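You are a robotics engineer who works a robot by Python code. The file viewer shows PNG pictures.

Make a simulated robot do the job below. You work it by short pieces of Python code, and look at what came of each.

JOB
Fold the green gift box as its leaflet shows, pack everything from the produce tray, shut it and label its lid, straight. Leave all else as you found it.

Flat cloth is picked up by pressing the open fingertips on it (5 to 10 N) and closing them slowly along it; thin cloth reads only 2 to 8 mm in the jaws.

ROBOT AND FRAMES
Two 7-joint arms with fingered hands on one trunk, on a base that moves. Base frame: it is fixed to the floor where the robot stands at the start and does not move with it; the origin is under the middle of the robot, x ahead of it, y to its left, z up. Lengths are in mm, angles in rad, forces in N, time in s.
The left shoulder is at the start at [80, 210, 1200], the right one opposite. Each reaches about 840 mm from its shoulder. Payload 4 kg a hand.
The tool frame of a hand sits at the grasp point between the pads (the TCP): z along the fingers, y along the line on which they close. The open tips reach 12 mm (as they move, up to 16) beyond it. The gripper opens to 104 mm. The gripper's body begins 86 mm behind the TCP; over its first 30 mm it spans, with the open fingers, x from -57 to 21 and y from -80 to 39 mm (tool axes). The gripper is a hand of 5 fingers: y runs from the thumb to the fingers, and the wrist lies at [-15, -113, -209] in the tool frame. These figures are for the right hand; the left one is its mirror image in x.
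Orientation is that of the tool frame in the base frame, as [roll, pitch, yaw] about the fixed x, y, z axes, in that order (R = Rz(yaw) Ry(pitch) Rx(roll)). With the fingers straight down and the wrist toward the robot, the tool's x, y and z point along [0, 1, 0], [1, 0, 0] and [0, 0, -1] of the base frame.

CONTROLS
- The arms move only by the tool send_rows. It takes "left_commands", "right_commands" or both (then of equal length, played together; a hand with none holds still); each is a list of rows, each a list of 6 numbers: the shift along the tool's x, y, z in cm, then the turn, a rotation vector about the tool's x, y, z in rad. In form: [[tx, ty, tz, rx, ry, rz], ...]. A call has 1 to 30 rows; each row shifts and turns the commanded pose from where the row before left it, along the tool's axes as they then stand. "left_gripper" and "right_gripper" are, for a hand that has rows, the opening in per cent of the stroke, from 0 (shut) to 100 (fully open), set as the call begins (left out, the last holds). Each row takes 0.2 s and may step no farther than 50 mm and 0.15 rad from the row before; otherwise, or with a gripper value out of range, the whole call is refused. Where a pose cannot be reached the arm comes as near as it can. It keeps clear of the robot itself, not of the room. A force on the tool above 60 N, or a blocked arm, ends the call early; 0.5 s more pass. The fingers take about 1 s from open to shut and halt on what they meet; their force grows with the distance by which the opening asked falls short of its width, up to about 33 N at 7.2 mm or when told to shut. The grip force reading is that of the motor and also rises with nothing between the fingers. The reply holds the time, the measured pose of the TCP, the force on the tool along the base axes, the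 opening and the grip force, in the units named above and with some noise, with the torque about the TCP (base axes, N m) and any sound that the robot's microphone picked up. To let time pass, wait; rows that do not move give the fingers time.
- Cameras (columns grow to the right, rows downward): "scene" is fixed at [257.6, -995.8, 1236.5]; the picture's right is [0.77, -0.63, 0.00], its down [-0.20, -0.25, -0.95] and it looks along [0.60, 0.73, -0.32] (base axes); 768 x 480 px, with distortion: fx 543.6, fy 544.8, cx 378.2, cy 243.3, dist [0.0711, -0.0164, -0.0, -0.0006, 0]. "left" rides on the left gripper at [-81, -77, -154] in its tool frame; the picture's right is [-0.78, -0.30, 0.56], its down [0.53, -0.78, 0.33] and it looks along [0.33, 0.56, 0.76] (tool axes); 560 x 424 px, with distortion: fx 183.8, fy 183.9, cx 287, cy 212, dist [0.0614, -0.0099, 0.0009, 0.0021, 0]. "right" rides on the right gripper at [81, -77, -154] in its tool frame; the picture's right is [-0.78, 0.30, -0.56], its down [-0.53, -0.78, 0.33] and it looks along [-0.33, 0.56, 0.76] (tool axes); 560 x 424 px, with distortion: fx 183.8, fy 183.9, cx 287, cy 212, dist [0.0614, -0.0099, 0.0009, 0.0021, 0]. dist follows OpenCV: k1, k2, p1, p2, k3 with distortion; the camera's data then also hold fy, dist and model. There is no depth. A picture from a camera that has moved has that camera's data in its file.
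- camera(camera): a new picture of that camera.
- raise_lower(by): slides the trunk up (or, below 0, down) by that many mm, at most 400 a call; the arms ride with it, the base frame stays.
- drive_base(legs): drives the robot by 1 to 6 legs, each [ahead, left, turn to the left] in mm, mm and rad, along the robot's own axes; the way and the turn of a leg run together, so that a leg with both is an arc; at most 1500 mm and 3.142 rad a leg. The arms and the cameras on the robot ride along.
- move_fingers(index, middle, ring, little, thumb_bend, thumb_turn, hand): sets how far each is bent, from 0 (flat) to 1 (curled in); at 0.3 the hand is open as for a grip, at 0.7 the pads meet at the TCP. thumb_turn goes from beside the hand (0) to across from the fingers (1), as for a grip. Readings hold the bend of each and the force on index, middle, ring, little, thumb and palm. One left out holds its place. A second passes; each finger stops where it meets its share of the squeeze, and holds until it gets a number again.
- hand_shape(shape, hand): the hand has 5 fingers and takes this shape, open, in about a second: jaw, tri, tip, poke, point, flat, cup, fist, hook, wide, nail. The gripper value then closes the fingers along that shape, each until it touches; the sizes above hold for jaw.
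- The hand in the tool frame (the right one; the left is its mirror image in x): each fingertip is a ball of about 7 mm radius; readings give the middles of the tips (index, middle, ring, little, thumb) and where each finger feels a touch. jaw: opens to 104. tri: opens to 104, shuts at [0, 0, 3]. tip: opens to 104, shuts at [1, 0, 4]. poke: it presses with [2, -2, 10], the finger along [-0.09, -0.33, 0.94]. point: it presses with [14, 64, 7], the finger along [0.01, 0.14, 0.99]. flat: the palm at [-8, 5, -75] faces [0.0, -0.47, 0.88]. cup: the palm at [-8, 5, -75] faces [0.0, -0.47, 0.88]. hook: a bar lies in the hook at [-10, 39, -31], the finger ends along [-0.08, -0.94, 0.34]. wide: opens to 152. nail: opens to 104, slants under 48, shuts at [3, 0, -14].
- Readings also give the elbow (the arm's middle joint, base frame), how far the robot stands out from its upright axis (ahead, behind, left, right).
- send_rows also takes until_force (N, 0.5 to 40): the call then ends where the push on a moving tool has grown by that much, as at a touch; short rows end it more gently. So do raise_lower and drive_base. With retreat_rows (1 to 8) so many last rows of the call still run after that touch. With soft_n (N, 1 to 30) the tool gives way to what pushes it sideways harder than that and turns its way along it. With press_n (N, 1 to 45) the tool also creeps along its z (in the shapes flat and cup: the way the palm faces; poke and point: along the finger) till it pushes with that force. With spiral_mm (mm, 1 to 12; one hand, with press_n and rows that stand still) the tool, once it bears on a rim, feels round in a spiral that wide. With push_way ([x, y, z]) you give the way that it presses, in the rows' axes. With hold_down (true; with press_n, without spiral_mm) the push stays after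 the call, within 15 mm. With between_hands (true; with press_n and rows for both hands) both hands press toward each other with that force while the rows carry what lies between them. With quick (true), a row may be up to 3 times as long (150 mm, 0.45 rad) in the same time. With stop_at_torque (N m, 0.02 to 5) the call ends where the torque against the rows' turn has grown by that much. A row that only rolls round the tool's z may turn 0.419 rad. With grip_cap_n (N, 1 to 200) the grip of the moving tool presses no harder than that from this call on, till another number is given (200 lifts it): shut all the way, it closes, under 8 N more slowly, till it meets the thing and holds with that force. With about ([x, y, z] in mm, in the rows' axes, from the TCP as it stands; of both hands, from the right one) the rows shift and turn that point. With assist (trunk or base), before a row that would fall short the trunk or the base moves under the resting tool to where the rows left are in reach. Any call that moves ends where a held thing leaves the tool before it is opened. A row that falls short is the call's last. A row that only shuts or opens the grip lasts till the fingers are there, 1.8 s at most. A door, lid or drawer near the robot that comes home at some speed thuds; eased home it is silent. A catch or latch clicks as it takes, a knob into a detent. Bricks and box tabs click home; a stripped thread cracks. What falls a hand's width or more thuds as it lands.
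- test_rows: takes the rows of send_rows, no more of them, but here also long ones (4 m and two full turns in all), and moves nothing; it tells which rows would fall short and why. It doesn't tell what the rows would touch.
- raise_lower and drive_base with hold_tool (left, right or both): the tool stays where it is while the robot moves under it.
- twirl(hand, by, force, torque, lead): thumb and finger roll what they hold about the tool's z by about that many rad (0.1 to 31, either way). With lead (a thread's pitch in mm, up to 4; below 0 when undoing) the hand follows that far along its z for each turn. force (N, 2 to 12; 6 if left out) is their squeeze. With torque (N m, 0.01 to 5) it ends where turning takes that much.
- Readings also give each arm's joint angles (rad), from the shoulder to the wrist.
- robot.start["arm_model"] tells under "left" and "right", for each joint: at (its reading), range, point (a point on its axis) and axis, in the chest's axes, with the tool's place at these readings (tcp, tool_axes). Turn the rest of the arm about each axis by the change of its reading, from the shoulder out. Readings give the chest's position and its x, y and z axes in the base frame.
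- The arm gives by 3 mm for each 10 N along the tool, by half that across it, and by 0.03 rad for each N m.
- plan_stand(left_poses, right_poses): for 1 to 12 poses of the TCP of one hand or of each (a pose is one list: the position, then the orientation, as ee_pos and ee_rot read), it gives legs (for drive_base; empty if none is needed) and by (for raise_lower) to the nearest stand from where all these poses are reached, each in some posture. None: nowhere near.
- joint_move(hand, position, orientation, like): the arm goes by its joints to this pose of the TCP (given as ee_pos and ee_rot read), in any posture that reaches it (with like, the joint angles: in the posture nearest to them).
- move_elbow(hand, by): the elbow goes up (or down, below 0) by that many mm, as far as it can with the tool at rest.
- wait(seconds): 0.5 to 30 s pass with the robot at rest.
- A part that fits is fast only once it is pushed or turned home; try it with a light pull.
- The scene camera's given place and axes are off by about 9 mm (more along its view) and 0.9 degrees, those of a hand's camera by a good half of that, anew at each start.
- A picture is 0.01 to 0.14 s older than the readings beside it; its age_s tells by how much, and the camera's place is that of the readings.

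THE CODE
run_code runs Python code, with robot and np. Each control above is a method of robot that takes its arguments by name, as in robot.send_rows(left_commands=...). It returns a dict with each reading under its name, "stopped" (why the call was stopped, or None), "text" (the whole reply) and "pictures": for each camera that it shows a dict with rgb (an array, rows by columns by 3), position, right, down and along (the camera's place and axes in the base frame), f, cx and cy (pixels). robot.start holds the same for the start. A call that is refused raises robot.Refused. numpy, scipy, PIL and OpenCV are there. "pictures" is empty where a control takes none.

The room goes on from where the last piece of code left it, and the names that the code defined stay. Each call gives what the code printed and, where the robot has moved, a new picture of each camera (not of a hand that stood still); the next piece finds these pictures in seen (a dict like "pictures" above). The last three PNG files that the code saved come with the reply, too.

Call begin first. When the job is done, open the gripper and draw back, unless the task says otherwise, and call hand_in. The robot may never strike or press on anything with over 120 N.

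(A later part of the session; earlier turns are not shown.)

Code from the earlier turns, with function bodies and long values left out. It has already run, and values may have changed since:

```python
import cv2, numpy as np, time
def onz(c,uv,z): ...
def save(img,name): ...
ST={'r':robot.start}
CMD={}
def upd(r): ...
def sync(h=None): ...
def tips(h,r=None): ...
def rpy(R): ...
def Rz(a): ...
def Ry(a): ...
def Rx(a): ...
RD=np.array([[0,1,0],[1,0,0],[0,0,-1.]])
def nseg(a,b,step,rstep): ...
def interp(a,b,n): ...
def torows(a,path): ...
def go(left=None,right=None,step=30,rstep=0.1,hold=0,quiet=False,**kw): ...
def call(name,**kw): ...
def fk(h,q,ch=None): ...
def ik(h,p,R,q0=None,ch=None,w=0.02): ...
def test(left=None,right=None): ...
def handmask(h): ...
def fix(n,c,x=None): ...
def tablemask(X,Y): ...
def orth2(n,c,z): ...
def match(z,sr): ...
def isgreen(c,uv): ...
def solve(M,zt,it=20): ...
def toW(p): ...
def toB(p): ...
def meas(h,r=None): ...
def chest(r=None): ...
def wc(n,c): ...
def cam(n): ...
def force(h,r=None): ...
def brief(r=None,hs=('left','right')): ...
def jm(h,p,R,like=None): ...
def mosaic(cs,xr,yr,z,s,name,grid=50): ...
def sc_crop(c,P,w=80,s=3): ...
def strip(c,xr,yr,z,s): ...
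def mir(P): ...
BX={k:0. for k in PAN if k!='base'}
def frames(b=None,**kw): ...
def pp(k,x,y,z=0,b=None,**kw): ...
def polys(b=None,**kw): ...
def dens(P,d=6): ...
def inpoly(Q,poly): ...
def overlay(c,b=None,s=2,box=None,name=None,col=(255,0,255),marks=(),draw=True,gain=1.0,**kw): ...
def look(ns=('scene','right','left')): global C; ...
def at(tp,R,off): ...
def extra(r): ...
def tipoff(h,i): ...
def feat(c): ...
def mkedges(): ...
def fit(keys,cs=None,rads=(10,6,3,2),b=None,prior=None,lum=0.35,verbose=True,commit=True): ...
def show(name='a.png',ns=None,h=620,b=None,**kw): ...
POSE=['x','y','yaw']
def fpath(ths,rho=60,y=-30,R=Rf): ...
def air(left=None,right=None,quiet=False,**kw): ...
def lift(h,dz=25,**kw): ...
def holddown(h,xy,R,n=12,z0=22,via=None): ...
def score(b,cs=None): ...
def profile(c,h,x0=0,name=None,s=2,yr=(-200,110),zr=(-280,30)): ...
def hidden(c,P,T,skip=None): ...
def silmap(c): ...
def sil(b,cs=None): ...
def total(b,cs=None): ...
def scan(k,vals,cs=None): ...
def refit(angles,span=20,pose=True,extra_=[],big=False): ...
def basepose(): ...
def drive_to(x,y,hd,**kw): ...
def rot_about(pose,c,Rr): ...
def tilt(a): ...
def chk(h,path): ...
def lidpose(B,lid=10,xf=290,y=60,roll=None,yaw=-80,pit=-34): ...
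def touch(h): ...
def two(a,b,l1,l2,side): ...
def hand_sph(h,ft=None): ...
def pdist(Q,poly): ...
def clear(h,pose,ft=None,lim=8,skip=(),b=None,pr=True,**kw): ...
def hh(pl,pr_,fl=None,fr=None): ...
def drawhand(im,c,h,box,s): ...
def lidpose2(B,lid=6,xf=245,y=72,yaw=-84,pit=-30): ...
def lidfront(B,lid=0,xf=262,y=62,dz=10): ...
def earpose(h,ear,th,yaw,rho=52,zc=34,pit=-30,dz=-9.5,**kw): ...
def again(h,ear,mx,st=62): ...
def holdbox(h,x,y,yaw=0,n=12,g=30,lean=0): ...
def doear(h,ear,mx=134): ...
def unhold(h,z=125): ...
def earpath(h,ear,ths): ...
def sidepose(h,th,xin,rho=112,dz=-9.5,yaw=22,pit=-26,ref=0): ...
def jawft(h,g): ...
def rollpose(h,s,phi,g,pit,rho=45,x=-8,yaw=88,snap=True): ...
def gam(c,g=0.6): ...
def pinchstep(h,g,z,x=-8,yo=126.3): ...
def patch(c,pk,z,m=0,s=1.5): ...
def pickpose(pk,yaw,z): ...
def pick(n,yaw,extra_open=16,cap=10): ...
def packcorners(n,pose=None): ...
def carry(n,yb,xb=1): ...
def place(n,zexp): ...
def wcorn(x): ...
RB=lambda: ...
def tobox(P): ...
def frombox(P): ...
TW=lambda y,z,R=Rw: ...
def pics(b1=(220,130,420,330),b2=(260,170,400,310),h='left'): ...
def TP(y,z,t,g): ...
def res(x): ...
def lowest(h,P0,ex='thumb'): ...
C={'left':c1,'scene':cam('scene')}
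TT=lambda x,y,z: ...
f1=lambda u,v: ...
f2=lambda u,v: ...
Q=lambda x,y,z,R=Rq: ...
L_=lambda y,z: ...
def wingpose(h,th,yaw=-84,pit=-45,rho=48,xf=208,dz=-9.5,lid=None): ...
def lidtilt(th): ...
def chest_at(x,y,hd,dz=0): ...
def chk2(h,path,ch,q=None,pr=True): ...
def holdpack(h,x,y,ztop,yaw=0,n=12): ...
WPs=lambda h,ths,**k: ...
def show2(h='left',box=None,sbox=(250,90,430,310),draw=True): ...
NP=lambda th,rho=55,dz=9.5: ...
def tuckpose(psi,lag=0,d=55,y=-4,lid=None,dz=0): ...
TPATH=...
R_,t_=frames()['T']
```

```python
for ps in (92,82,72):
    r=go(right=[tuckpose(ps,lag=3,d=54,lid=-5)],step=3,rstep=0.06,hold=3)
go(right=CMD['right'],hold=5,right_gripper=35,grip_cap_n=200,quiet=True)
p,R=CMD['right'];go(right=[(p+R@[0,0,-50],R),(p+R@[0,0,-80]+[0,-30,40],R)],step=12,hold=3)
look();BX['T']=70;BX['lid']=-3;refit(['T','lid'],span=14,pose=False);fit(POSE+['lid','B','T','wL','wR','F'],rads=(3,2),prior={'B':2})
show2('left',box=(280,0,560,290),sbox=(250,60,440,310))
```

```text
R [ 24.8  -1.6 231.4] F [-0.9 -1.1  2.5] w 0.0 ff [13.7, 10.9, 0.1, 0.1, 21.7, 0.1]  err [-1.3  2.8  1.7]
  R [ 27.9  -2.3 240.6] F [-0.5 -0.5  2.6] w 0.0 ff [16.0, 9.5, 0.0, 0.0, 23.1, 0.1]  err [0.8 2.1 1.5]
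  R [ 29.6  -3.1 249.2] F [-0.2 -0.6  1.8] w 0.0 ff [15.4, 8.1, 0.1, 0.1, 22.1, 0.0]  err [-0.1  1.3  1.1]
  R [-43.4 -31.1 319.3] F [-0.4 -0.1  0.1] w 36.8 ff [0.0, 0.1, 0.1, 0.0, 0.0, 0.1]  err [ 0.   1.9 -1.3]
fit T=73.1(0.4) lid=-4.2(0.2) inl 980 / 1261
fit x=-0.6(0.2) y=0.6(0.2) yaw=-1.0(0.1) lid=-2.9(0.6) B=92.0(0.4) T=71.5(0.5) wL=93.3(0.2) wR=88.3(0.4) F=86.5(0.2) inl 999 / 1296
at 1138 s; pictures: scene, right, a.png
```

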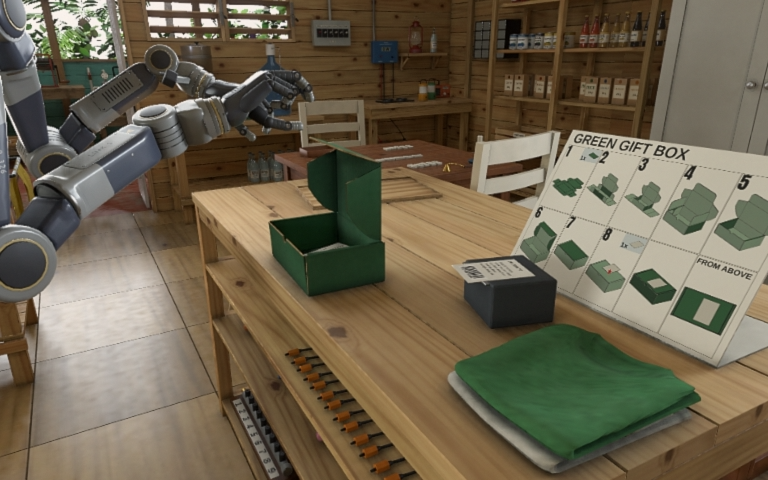

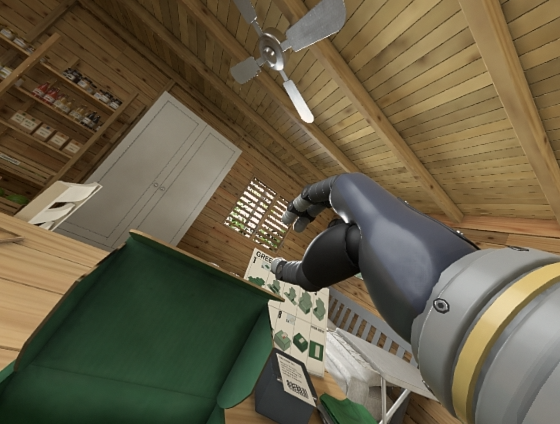

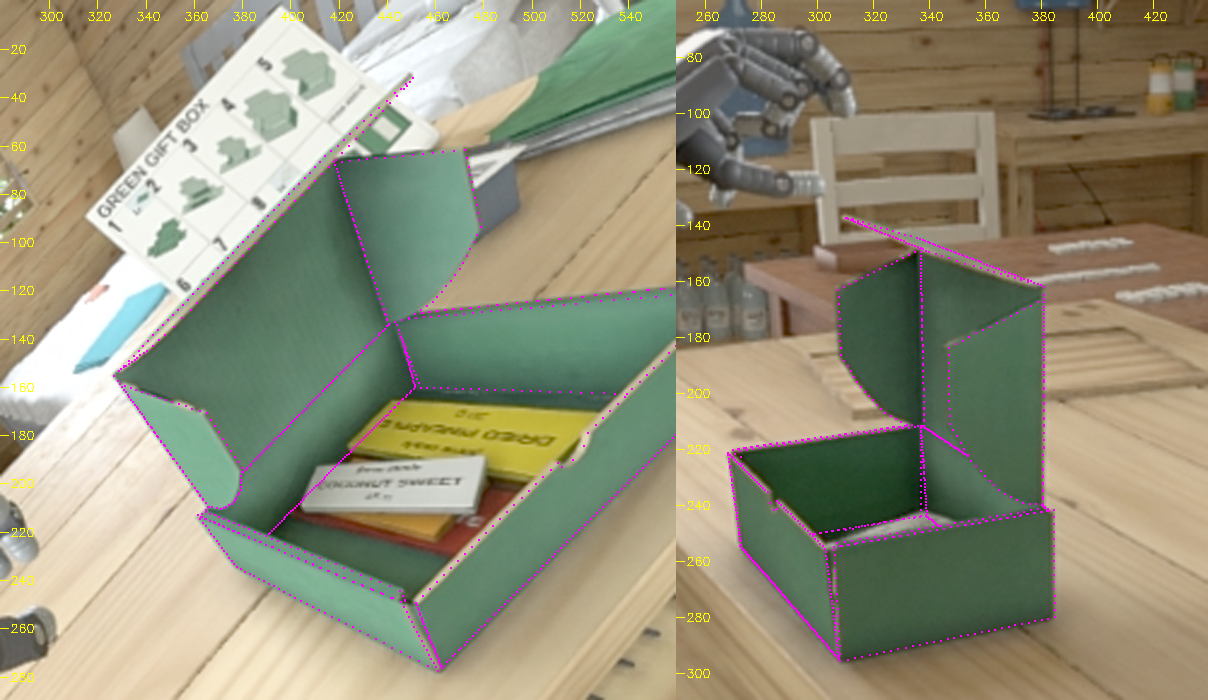

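```python
call('hand_shape',hand='left',shape='point');call('hand_shape',hand='right',shape='jaw');go(right=CMD['right'],right_gripper=63,hold=4,quiet=True)
print(ST['r']['right_fingertips'])
la=lambda al: 180-al-BX['B']     # lid crease angle for opening al
def lid1(al,e=22,y=70):
    R=Rz(BX['yaw'])@Ry(-0.45*(90-al))@Rz(-80)@Ry(-40)@RD
    return at(pp('lid',305-e,y,-9.5,lid=la(al)),R,tipoff('left',0))
def bstop(gap=0,y=88,z=48):
    R=Rz(BX['yaw']-88)@Ry(-15)@RD
    return at(pp('B',77.5+z,y,-9.5-gap),R,tipoff('left',0))
def two_c(al,psi,d=55,y=55,dzT=0,dzL=0):
    ft=np.array(ST['r']['right_fingertips']);f=(ft[0]+ft[1])/2;th=ft[4];sep=np.linalg.norm((f-th)[1:])
    T=frames(lid=la(al),T=psi);Pt=T['T'][0]@[305+d,y,-9.5-dzT]+T['T'][1]
    es=np.linspace(-10,110,1201);Pf=np.c_[305-es,np.full_like(es,y),np.full_like(es,-9.5-dzL)]@T['lid'][0].T+T['lid'][1]
    j=np.argmin(np.abs(np.linalg.norm(Pf-Pt,axis=1)-sep));v=Rz(-BX['yaw'])@(Pf[j]-Pt)
    a=np.degrees(np.arctan2(v[2],v[0])+np.arctan2((f-th)[2],(f-th)[1]))
    return at(Pt,Rz(BX['yaw'])@Ry(-a)@RD,th),round(es[j]),round(a)
S2=[(60,72),(50,72),(44,78),(39,90),(35,101),(33,104),(27,104)]
for al,ps in S2:
    P,e,a=two_c(al,ps);print(al,ps,e,a,end=' ');clear('right',P,lim=9,lid=la(al),T=ps)
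for al in (96,90,70,50,30): clear('left',lid1(al),lim=10,lid=la(min(al,90)))
clear('left',bstop(),lim=15,lid=la(60));print([hh(bstop(),two_c(*s)[0]) for s in S2[::3]])
for st in ((-500,0,0),(-520,60,-12),(-500,90,-20),(-530,110,-25)):
  for dz in (0,80):
    ch=chest_at(*st,dz-100)
    print(st,dz,chk2('left',[lid1(a) for a in(96,70,50,30)],ch,pr=False),chk2('left',[bstop(20),bstop()],ch,pr=False),chk2('right',[two_c(*s)[0] for s in S2],ch,pr=False))
```

```text
[[7.0, 40.1, 3.8], [-11.2, 39.9, 3.5], [-27.7, 40.4, 0.4], [-43.5, 42.0, -12.6], [0.1, -40.7, 2.8]]
60 72 29 -13    [-15.  56. 201.] {'lid': 28, 'T': 72} lid:index_tip -0; lid:middle_tip 0; lid:ring_tip 2; T:thumb_tip -0
50 72 29 -3    [-34.  56. 183.] {'lid': 38, 'T': 72} lid:index_tip -0; lid:middle_tip 0; lid:ring_tip 2; T:thumb_tip -0
44 78 32 6    [-43.  56. 168.] {'lid': 44, 'T': 78} lid:index_tip -0; lid:middle_tip 0; lid:ring_tip 2; T:thumb_tip -0
39 90 39 15    [-44.  56. 150.] {'lid': 49, 'T': 90} lid:index_tip -0; lid:middle_tip 0; lid:ring_tip 2; T:thumb_tip -0
35 101 49 20    [-41.  56. 135.] {'lid': 53, 'T': 101} lid:index_tip -0; lid:middle_tip 0; lid:ring_tip 2; T:thumb_tip -0
33 104 52 21    [-40.  56. 130.] {'lid': 55, 'T': 104} lid:index_tip -0; lid:middle_tip 0; lid:ring_tip 2; T:thumb_tip -1; T:thumb 9
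27 104 52 27    [-44.  56. 117.] {'lid': 61, 'T': 104} F:thumb_tip 7; lid:index_tip -0; lid:middle_tip 0; lid:ring_tip 2; T:thumb_tip -0; T:thumb 9
   [103. 119. 164.] {'lid': -2} lid:thumb_tip 2; lid:thumb 8; wL:thumb_tip 2; wL:thumb 8
   [ 91. 119. 166.] {'lid': -2} lid:thumb_tip -5; lid:index -3; lid:index_tip -0; wL:thumb_tip -6; wL:thumb 5; wL:index 7; T:index -2
   [ 54. 120. 163.] {'lid': 18} lid:thumb_tip -5; lid:index_tip -0; lid:index 0; wL:thumb_tip -6; wL:thumb 5; wL:index 8; T:index 1
   [ 20. 121. 146.] {'lid': 38} lid:thumb_tip -6; lid:index_tip -0; lid:index 2; wL:thumb_tip -6; wL:thumb 5; T:index 5
   [ -6. 121. 118.] {'lid': 58} lid:thumb_tip -6; lid:index_tip -0; lid:index 3; wL:thumb_tip -6; wL:thumb 5; T:index 8; T:thumb_tip 8
   [ 99. 149.  34.] {'lid': 28} B:index_tip -0; B:index 1; B:thumb_tip 2; eBL:thumb_tip 2; eBL:index 8; eBL:thumb 13; lid:index 2; lid:thumb_tip 14; wL:index 4; wL:thumb_tip 14; sL:thumb_tip -1; sL:index 8; sL:thumb 10; pL:thumb_tip 6; pL:index 8; pL:thumb 14; iL:thumb_tip 6; iL:index 7
[('index', 'index_tip', 107), ('index', 'index_tip', 104), ('index', 'index_tip', 96)]
(-500, 0, 0) 0 (np.float64(0.0), np.float64(0.45), 102) (np.float64(0.1), np.float64(0.29), 215) (np.float64(0.0), np.float64(0.01), 168)
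(-500, 0, 0) 80 (np.float64(0.1), np.float64(0.44), 176) (np.float64(14.2), np.float64(0.01), 307) (np.float64(0.0), np.float64(0.12), 165)
(-520, 60, -12) 0 (np.float64(0.0), np.float64(0.51), 93) (np.float64(0.0), np.float64(0.52), 192) (np.float64(0.1), np.float64(0.06), 94)
(-520, 60, -12) 80 (np.float64(0.0), np.float64(0.51), 168) (np.float64(0.1), np.float64(0.23), 264) (np.float64(0.0), np.float64(0.23), 166)
(-500, 90, -20) 0 (np.float64(0.0), np.float64(0.44), 84) (np.float64(0.0), np.float64(0.53), 163) (np.float64(0.0), np.float64(0.07), 92)
(-500, 90, -20) 80 (np.float64(0.0), np.float64(0.44), 163) (np.float64(0.0), np.float64(0.62), 231) (np.float64(0.0), np.float64(0.24), 165)
(-530, 110, -25) 0 (np.float64(0.0), np.float64(0.49), 86) (np.float64(0.0), np.float64(0.54), 171) (np.float64(0.1), np.float64(0.2), 99)
(-530, 110, -25) 80 (np.float64(0.0), np.float64(0.49), 164) (np.float64(0.1), np.float64(0.56), 239) (np.float64(0.0), np.float64(0.36), 170)
at 1143 s; pictures: scene, right, left
```

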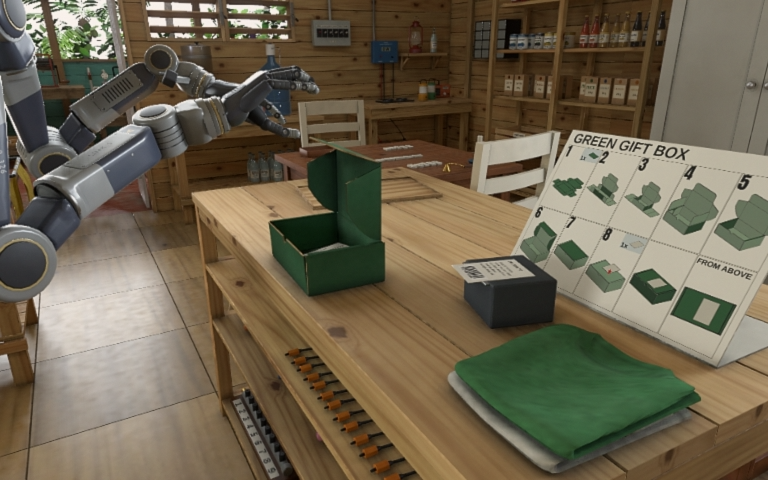

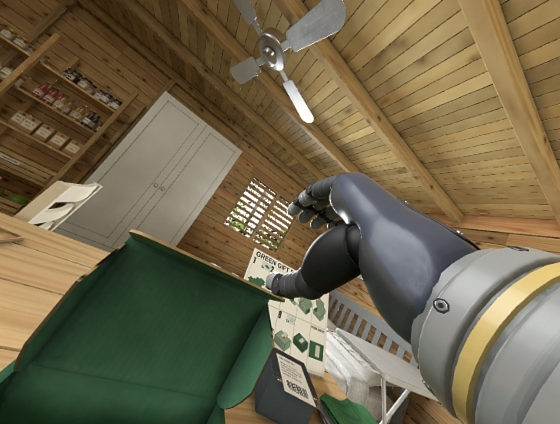

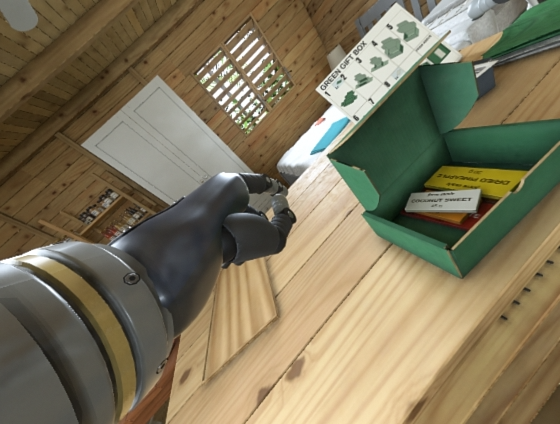

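```python
air(right=(np.array([-90,-90,300.]),Ry(-15)@RD),quiet=True)
drive_to(-512,100,-22,hold_tool='both')
look();fit(POSE+['lid','B','T','F'],rads=(4,3,2),prior={'B':2})
def lid1(al,e=24,y=88):
    R=Rz(BX['yaw'])@Ry(-0.55*(90-al)+3)@Rz(-88)@Ry(-40)@RD
    return at(pp('lid',305-e,y,-9.5,lid=la(al)),R,tipoff('left',0))
def bstop(gap=0,y=97,z=48):
    R=Rz(BX['yaw'])@Ry(5)@Rz(-90)@Ry(-18)@RD
    return at(pp('B',77.5+z,y,-9.5-gap),R,tipoff('left',0))
for al in (98,90,70,50,30): clear('left',lid1(al),lim=10,lid=la(min(al,90)))
clear('left',bstop(),lim=8,lid=la(60))
pa=[lid1(a) for a in(98,90,80,70,60,50,40,31)]
pre=[(pa[0][0]+[-50,110,30],pa[0][1]),(pa[0][0]+[0,50,10],pa[0][1]),pa[0]]
test(left=pre+pa+[bstop(20),bstop()]);print([hh(P,CMD['right']) for P in pa[::3]])
```

```text
base [-511.95   95.55  -21.63]
  L [-51.4 248.  249.4] F [ 0.1 -0.2 -0.1] w 0.3 ff [0.0, 0.1, 0.0, 0.0, 0.0, 0.1]  err [0. 0. 0.]
  R [-90.5 -91.6 300.2] F [ 0.  -0.  -0.1] w 65.1 ff [0.0, 0.0, 0.1, 0.0, 0.0, 0.0]  err [0. 0. 0.]
fit x=-0.4(0.2) y=1.1(0.1) yaw=-0.9(0.1) lid=-2.8(0.6) B=92.2(0.3) T=74.0(0.5) F=86.3(0.2) inl 1453 / 1818
   [110. 136. 161.] {'lid': -2} 
   [ 96. 137. 164.] {'lid': -2} lid:index_tip 0; lid:index 0; wL:index 2; T:index 5
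   [ 60. 137. 162.] {'lid': 18} lid:index_tip -0; lid:index 2; wL:index 5; T:index 7
   [ 28. 138. 147.] {'lid': 38} lid:index_tip 0; lid:index 3; wL:index 6
   [  4. 138. 122.] {'lid': 58} lid:index_tip -0; lid:index 4; wL:index 7
   [100. 157.  29.] {'lid': 28} B:index_tip -0; B:index 2; eBL:index 5; lid:index 5; wL:index 6; sL:index 4; pL:index 6; iL:index 6
TEST every row is in reach
left fingertips at the last pose, as now bent (base frame): [[916.0, -32.0, 869.0], [961.0, 44.0, 899.0], [976.0, 45.0, 903.0], [990.0, 44.0, 905.0], [923.0, 7.0, 884.0]]
[('index_tip', 'index_tip', 237), ('index_tip', 'index_tip', 207), ('index_tip', 'index_tip', 210)]
at 1152 s; pictures: scene, right
```

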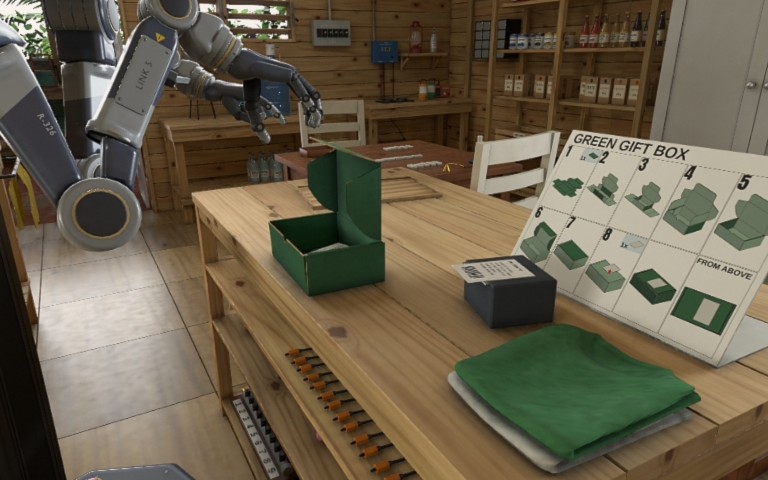

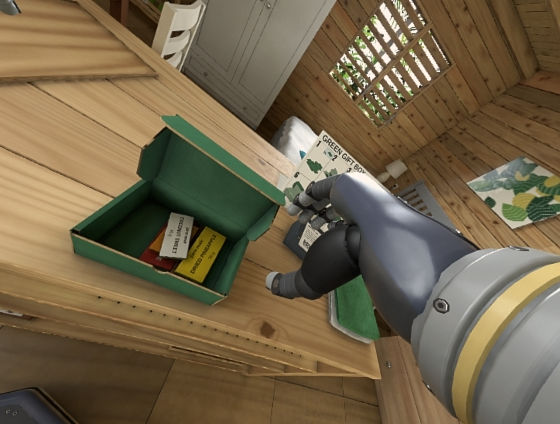

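```python
air(left=pre)
go(left=[lid1(a) for a in (90,80,70,62,55)],step=5,rstep=0.06,hold=3);touch('left')
look();BX['lid']=la(57);refit(['lid','T'],span=8,pose=False);fit(POSE+['lid','B','T','wL','wR'],rads=(3,2),prior={'B':2})
show2('right',box=(50,100,310,330),sbox=(250,110,420,310))
```

```text
L [108.4 136.4 161. ] F [0.2 0.6 0.4] w 0.3 ff [0.0, 0.1, 0.0, 0.0, 0.0, 0.0]  err [-1.8  0.   0.5]
  L [ 35.2 137.8 153.8] F [0.9 0.1 0.1] w 95.6 ff [1.0, 0.0, 0.1, 0.1, 0.0, 0.1]  err [-0.4  0.3  1.5]
   left_touch: [[-20.2, 63.7, -0.1], -, -, -, -]
fit lid=18.7(0.2) T=92.4(1.4) inl 513 / 693
fit x=-1.7(0.4) y=-2.5(0.3) yaw=-0.0(0.2) lid=20.0(1.4) B=90.8(1.0) T=93.0(1.5) wL=93.8(1.8) wR=92.8(1.8) inl 528 / 732
at 1162 s; pictures: scene, left, a.png
```

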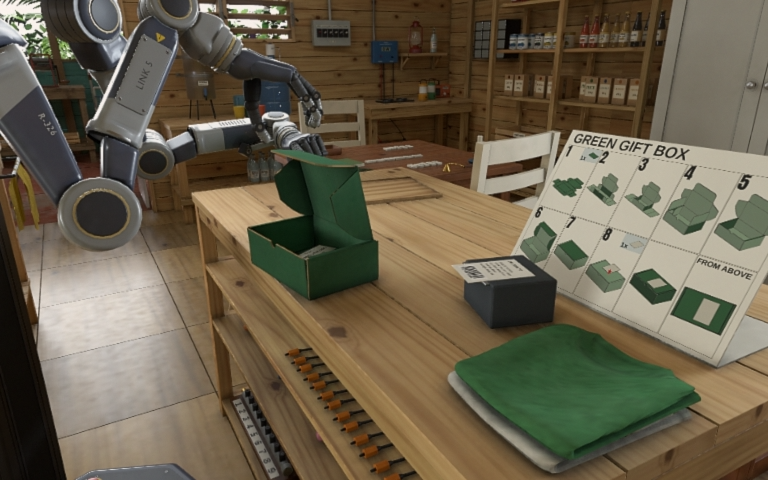

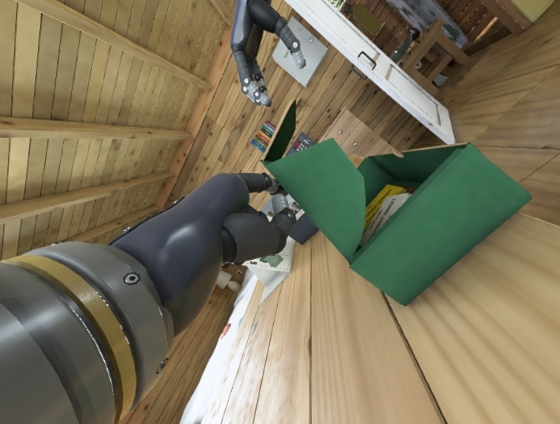

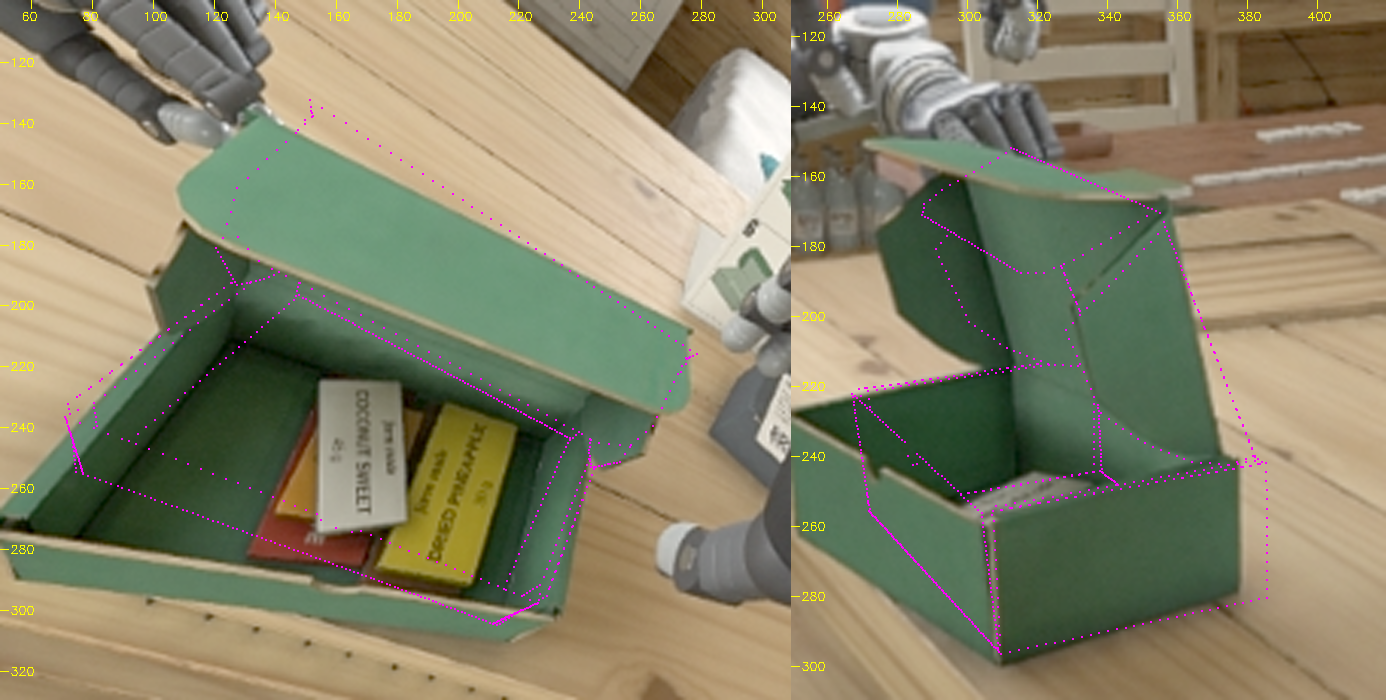

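```python
BX.update(B=92,F=86.5,T=73,wL=93,wR=88,lid=12)
c=C['scene'];f=lambda u,v:(250+(u-791)/3.5,110+v/3.5)
Q_=onz(c,np.array([f(1003,664),f(1240,592)]),0);print(Q_)
yaw=np.degrees(np.arctan2(*(Q_[1]-Q_[0])[[1,0]]));cen=Q_.mean(0)+Rz(yaw)@[0,120,0];print(yaw,cen)
BX.update(x=cen[0],y=cen[1],yaw=yaw)
refit(['lid','T'],span=12,big=True);fit(POSE+['lid','B','T','wL','wR','F'],rads=(3,2),prior={'B':2})
print([pp('base',a,b).round() for a,b in((-77.5,118.5),(-77.5,-118.5))])
show2('right',box=(20,100,300,330),sbox=(235,110,420,310))
```

```text
[[ -81.29 -132.74    0.  ]
 [  67.33 -107.29    0.  ]]
9.718271193155726 [-27.24  -1.73   0.  ]
fit x=-30.3(0.1) y=-3.3(0.1) yaw=10.6(0.1) lid=11.1(0.1) T=68.6(0.4) inl 1280 / 1620
fit x=-30.2(0.2) y=-3.4(0.1) yaw=10.6(0.1) lid=12.2(0.5) B=91.3(0.3) T=68.3(0.5) wL=92.5(0.4) wR=89.8(0.8) F=86.4(0.2) inl 1275 / 1648
[array([-128.,   99.,    2.]), array([ -85., -134.,    2.])]
at 1162 s; pictures: a.png
```

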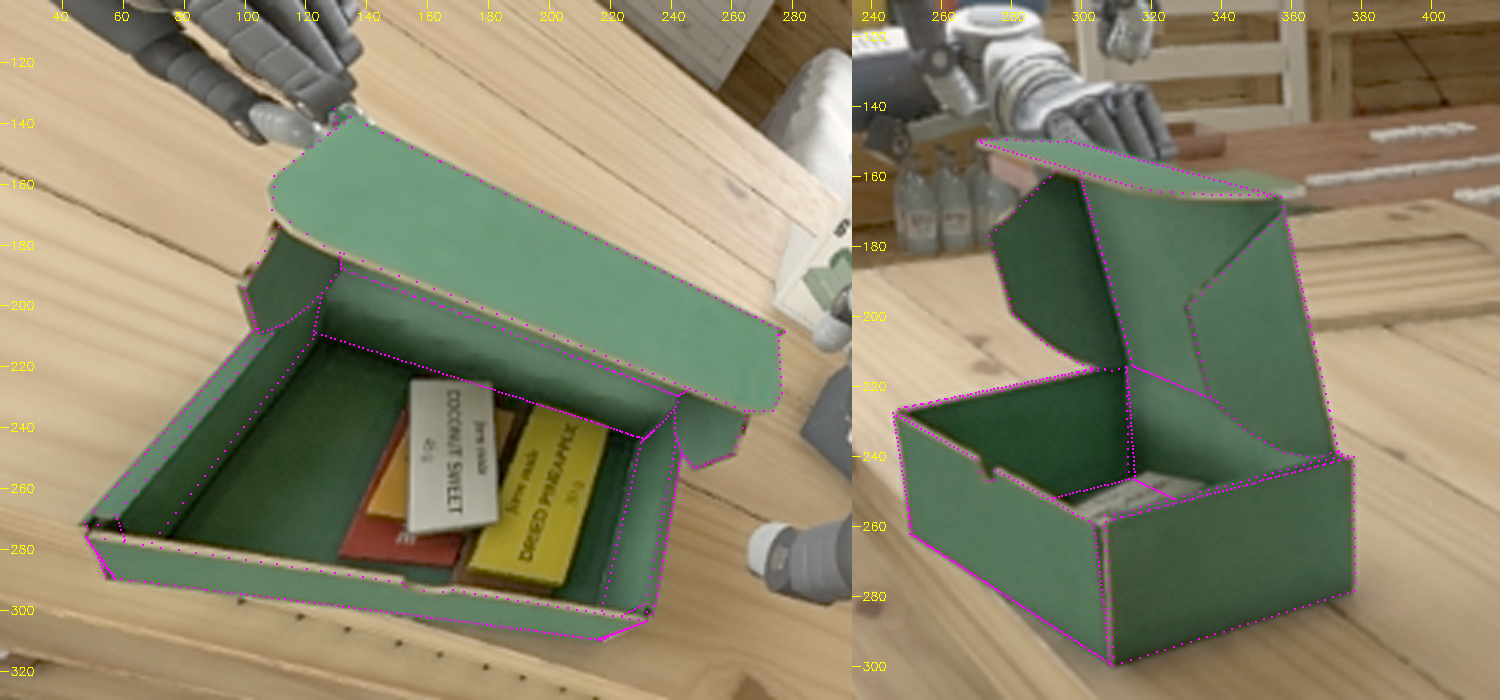

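```python
p,R=CMD['left']
go(left=[(p+[25,3,12],R),(p+[50,40,25],R),(np.array([70,250,190.]),R)],step=8,hold=2,quiet=True)
air(right=(np.array([-190,-20,220.]),Ry(-40)@RD),quiet=True)
call('hand_shape',hand='right',shape='point');call('wait',seconds=.5)
look();BX['lid']=0;refit(['lid','T'],span=8,pose=False);fit(POSE+['lid','B','T','F'],rads=(3,2),prior={'B':2})
Rf=Rz(5)@Ry(-50)@RD
def fstop(gap=0,y=82,z=48): return at(pp('F',-77.5-z,y,-9.5-gap),Rf,tipoff('right',0))
way=[(fstop(40)[0]+[0,0,70],Rf),fstop(25),fstop(0)];end=(fstop(0)[0]+[50,6,0],Rf)
for P in way: clear('right',P,lim=15)
clear('right',end,lim=15,b=dict(BX,x=0,y=0,yaw=0,lid=la(30),T=72))
chk2('right',way+[end],None);t=test(right=way+[end])
```

```text
fit lid=4.0(0.2) T=69.4(0.5) inl 1326 / 1712
fit x=-30.8(0.3) y=-2.8(0.2) yaw=10.7(0.1) lid=2.1(0.6) B=92.0(0.3) T=71.0(0.6) F=88.6(0.4) inl 1212 / 1687
   [-210.   36.   71.] {} 
   [-196.   39.    1.] {} 
   [-171.   44.    2.] {} F:index_tip 0; F:index 10
   [-121.   50.    2.] {} F:index_tip -6; F:index 4
tcp [-210.   36.   71.] wrist [-441.    1.  119.] elbow [-695.   -1.  279.] q [ 0.3 -0.8 -0.5  1.6 -0.5  0.6  0.1] 
tcp [-196.   39.    1.] wrist [-427.    4.   49.] elbow [-653.   -2.  247.] q [ 0.4 -0.6 -0.6  1.3 -0.5  0.7  0. ] 
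tcp [-171.   44.    2.] wrist [-402.    8.   50.] elbow [-636.   -1.  238.] q [ 0.5 -0.6 -0.7  1.2 -0.5  0.7  0. ] 
tcp [-121.   50.    2.] wrist [-352.   14.   50.] elbow [-598.   -1.  222.] q [ 0.7 -0.5 -0.9  1.1 -0.5  0.6 -0. ] 
TEST every row is in reach
right fingertips at the last pose, as now bent (base frame): [[744.0, -26.0, 869.0], [653.0, -38.0, 853.0], [646.0, -53.0, 854.0], [641.0, -64.0, 856.0], [704.0, -17.0, 863.0]]
at 1171 s; pictures: scene, right, left
```

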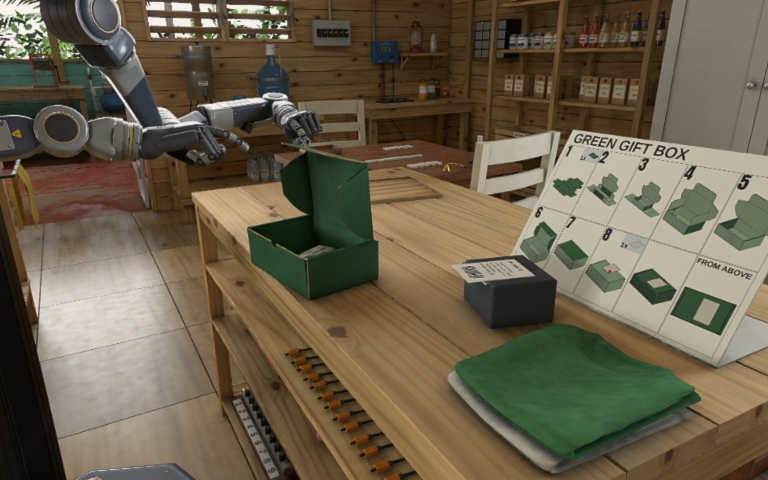

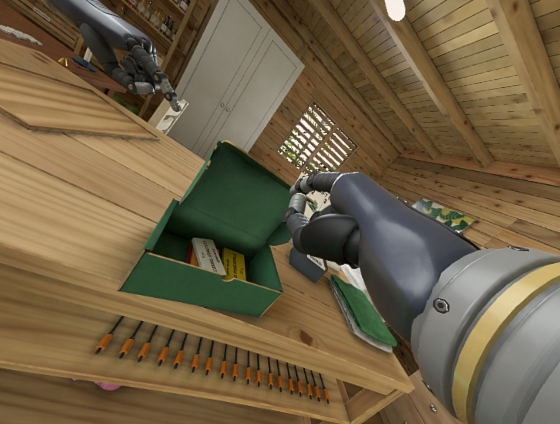

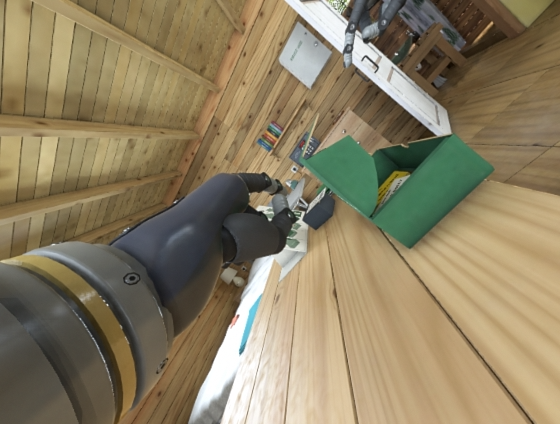

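```python
Rf=Rz(30)@Ry(-42)@RD
way=[(fstop(40)[0]+[0,0,80],Rf),fstop(25),fstop(4)];end=(fstop(0)[0]+[44,7,0],Rf)
for P in way: clear('right',P,lim=15)
clear('right',end,lim=20,b=dict(BX,x=0,y=0,yaw=0,lid=la(30),T=72))
t=test(right=way+[end])
if 'every row' in t['text']:
    air(right=way,step=20);print(toW(ST['r']['right_elbow']))
    r=go(right=end,step=4,hold=3,until_force=6);touch('right')
    look();BX.update(x=-4,y=0,yaw=1);refit([],big=True);fit(POSE+['lid','B','T','F'],rads=(3,2),prior={'B':2})
    show2('left',box=(260,60,560,300),sbox=(235,110,420,310))
```

```text
[-205.   19.   87.] {} 
   [-190.   21.    7.] {} 
   [-169.   25.    8.] {} F:index_tip 4; F:index 12
   [-121.   33.    8.] {} F:index_tip 0; F:index 7; F:ring 16; T:index 18
TEST every row is in reach
right fingertips at the last pose, as now bent (base frame): [[738.0, -23.0, 869.0], [660.0, -74.0, 865.0], [660.0, -89.0, 867.0], [661.0, -102.0, 870.0], [698.0, -32.0, 868.0]]
  R [-168.3   24.5    7.4] F [ 0.6  0.2 -0.2] w 96.0 ff [0.0, 0.0, 0.0, 0.0, 0.0, 0.0]  err [ 1.  -0.8 -0.5]
[-610.74 -207.31  208.6 ]
  R [-120.7   32.4    7.3] F [-0.9 -0.3  0.2] w 96.0 ff [1.0, 0.0, 0.0, 0.0, 0.0, 0.1]  err [ 0.7 -0.6 -0.7]
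   right_touch: [[9.4, 68.8, 4.7], -, -, -, -]
fit x=2.0(0.2) y=1.7(0.2) yaw=-0.1(0.1) inl 1052 / 1390
fit x=1.9(0.3) y=1.7(0.2) yaw=-0.1(0.1) lid=1.3(0.6) B=92.2(0.4) T=71.2(0.3) F=87.7(0.4) inl 1114 / 1397
at 1178 s; pictures: scene, right, a.png
```

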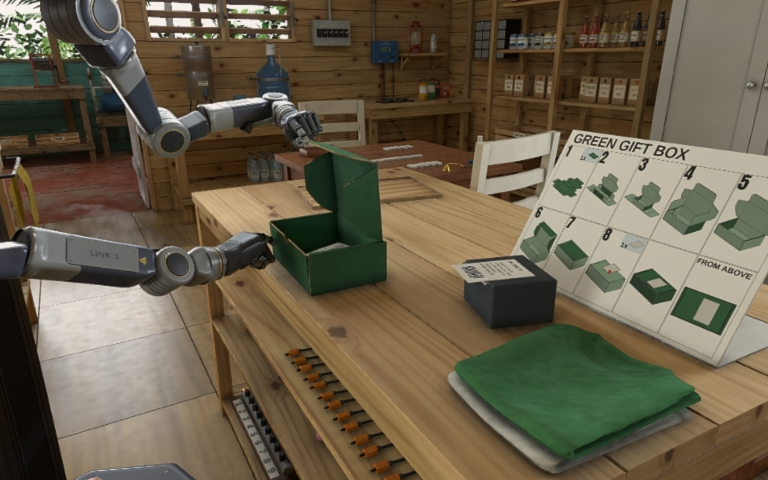

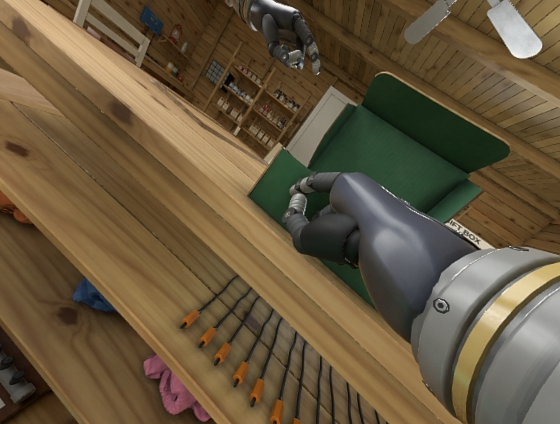

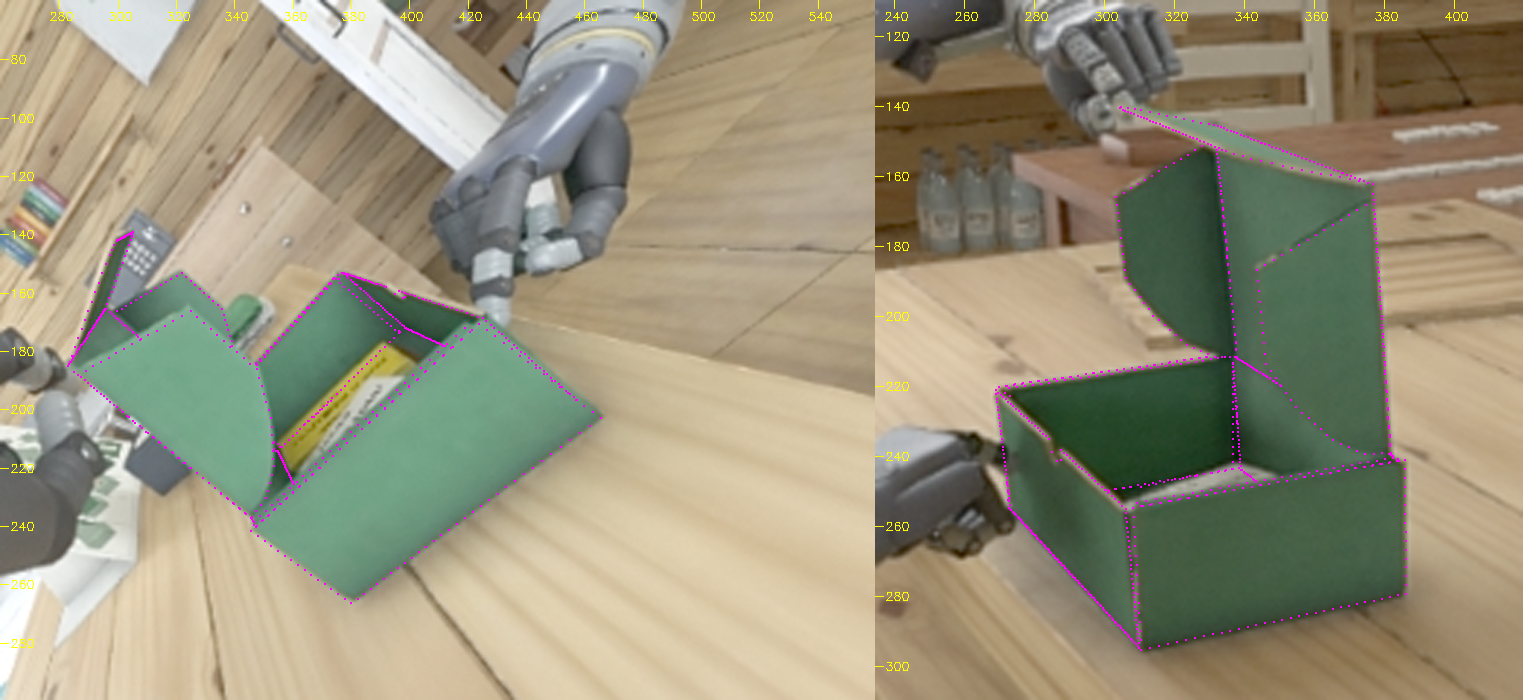

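```python
print(tobox(tips('right')[0]))
pa=[lid1(a,y=86) for a in(95,86,78,70,62,55)]
air(left=[(pa[0][0]+[0,50,10],pa[0][1]),pa[0]])
go(left=pa[1:],step=5,rstep=0.06,hold=3);touch('left');brief(hs=('right',))
look();BX['lid']=la(57);refit(['lid','T'],span=8,pose=False);fit(POSE+['lid','B','T','wL','wR','F'],rads=(3,2),prior={'B':2})
show2('left',box=(220,70,520,310),sbox=(235,110,420,310))
```

```text
[-89.81  65.86  48.59]
  L [103.4 136.2 162.1] F [ 0.3 -0.6 -0.8] w 95.6 ff [0.0, 0.0, 0.1, 0.0, 0.0, 0.0]  err [-1.8 -0.4  0.1]
  L [ 37.  135.7 152.4] F [1.8 0.1 1. ] w 95.6 ff [2.0, 0.0, 0.1, 0.0, 0.0, 0.0]  err [ 1.1 -1.   0.1]
   left_touch: [[-19.1, 62.4, 1.3], -, -, -, -]
  R [-120.9   32.4    7.2] F [-1.6 -0.1  0.1] w 96.0 ff [1.8, 0.1, 0.0, 0.0, 0.0, 0.1]  err [ 0.5 -0.7 -0.8]
fit lid=31.3(0.1) T=70.2(0.2) inl 951 / 1197
fit x=1.2(0.3) y=1.5(0.3) yaw=-0.0(0.1) lid=31.8(0.4) B=91.7(0.3) T=70.2(0.3) wL=91.2(0.5) wR=91.0(0.6) F=88.3(0.3) inl 935 / 1204
at 1185 s; pictures: scene, left, a.png
```

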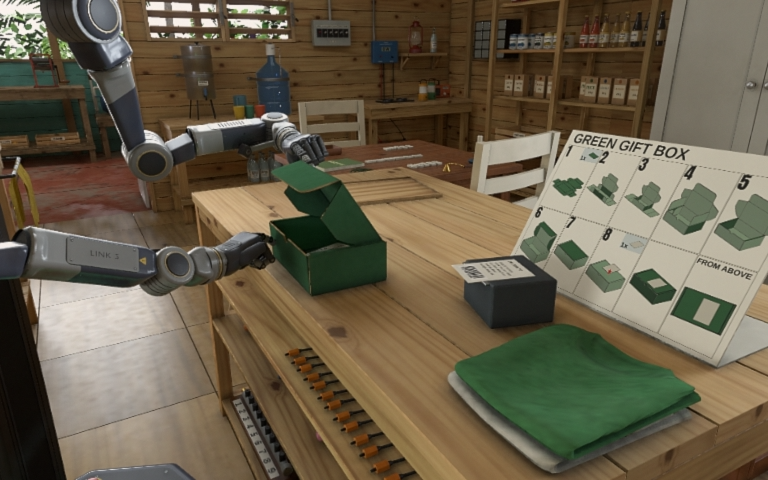

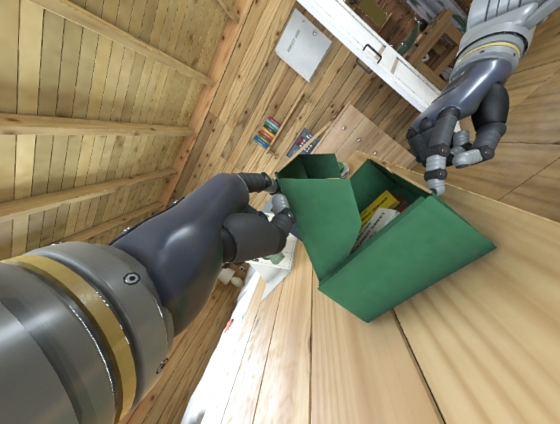

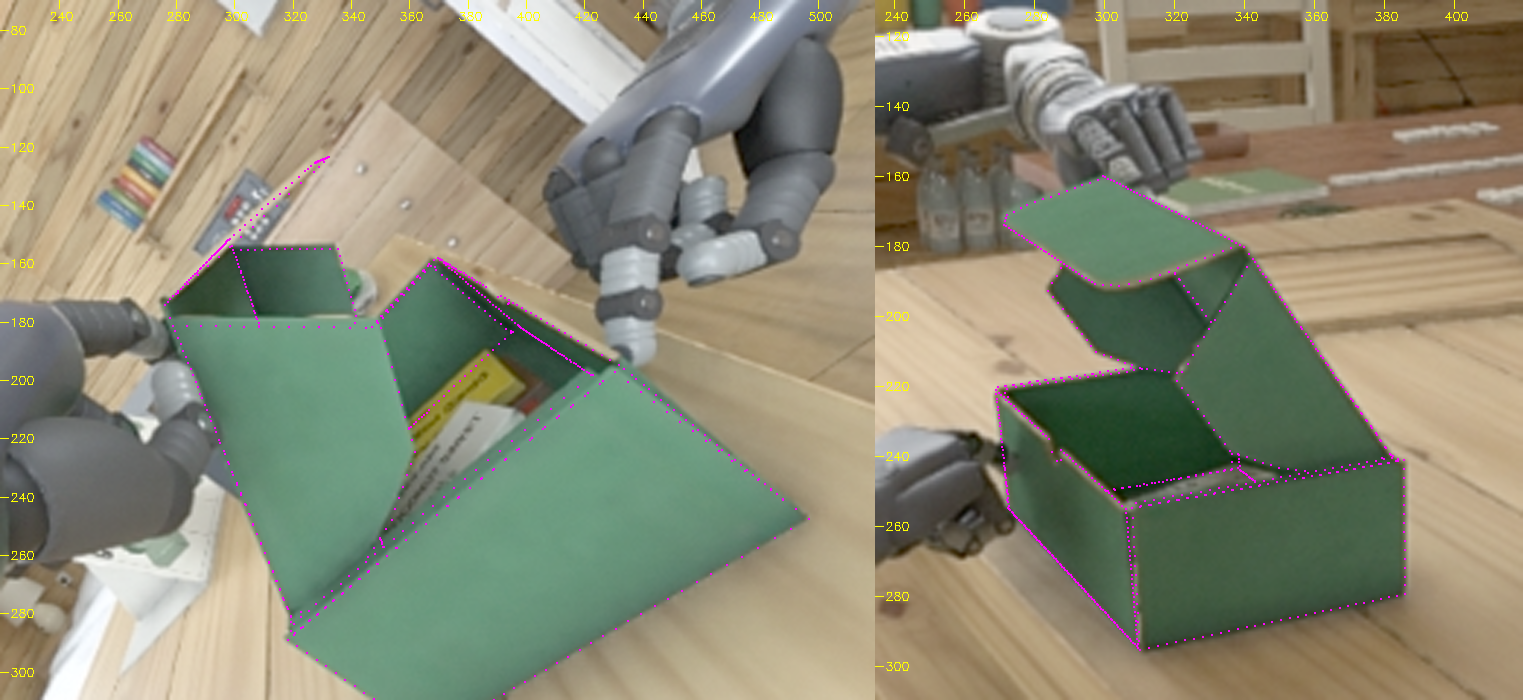

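```python
clear('right',meas('right'),lim=25,lid=la(27),T=69,skip=('F',))
go(left=[lid1(a,y=86) for a in(48,41,34,28)],step=5,rstep=0.06,hold=4);touch('left');brief(hs=('right',))
look();BX['lid']=la(29);refit(['lid','T'],span=8,pose=False);fit(POSE+['lid','B','T','wL','wR','F'],rads=(3,2),prior={'B':2})
show2('left',box=(220,70,520,310),sbox=(235,110,420,310))
import shutil;shutil.copy('a.png','b.png')
pb=[lid1(a,y=86) for a in(38,48,58,68,76)];p,R=pb[-1]
go(left=pb+[(p+[30,50,0],R)],step=7,rstep=0.08,hold=3)
look();BX['lid']=la(62);refit(['lid','T'],span=12,pose=False);fit(POSE+['lid','B','T','wL','wR','F'],rads=(3,2),prior={'B':2})
print('alpha',180-BX['B']-BX['lid'])
```

```text
[-121.   32.    7.] {'lid': 61, 'T': 69} T:index 11; T:palm 18; T:ring 18
  L [  2.3 134.6 117.8] F [1.6 0.1 1.1] w 0.1 ff [1.4, 0.0, 0.0, 0.0, 0.0, 0.0]  err [-0.5 -1.  -0.2]
   left_touch: [[-19.1, 60.7, 2.5], -, -, -, -]
  R [-121.    32.5    8.1] F [-1.6 -0.2  0.3] w 0.0 ff [2.1, 0.0, 0.0, 0.0, 0.0, 0.0]  err [ 0.4 -0.6  0.1]
fit lid=59.6(0.1) T=70.6(0.5) inl 834 / 1055
fit x=2.9(0.2) y=1.7(0.2) yaw=0.2(0.1) lid=57.0(0.3) B=94.1(0.2) T=73.6(0.6) wL=93.3(1.1) wR=97.4(2.4) F=90.3(0.4) inl 883 / 1083
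  L [100.8 185.9 163.4] F [-0.4  0.2 -0. ] w 0.1 ff [0.0, 0.0, 0.0, 0.0, 0.0, 0.1]  err [ 1.2 -0.2 -0.2]
fit lid=34.8(0.1) T=71.2(0.2) inl 925 / 1112
fit x=3.0(0.3) y=2.3(0.2) yaw=0.0(0.1) lid=35.6(0.3) B=93.5(0.3) T=70.7(0.3) wL=92.3(0.5) wR=92.9(3.3) F=88.7(0.3) inl 949 / 1135
alpha 50.89001632060344
at 1194 s; pictures: scene, right, left, a.png, b.png
```

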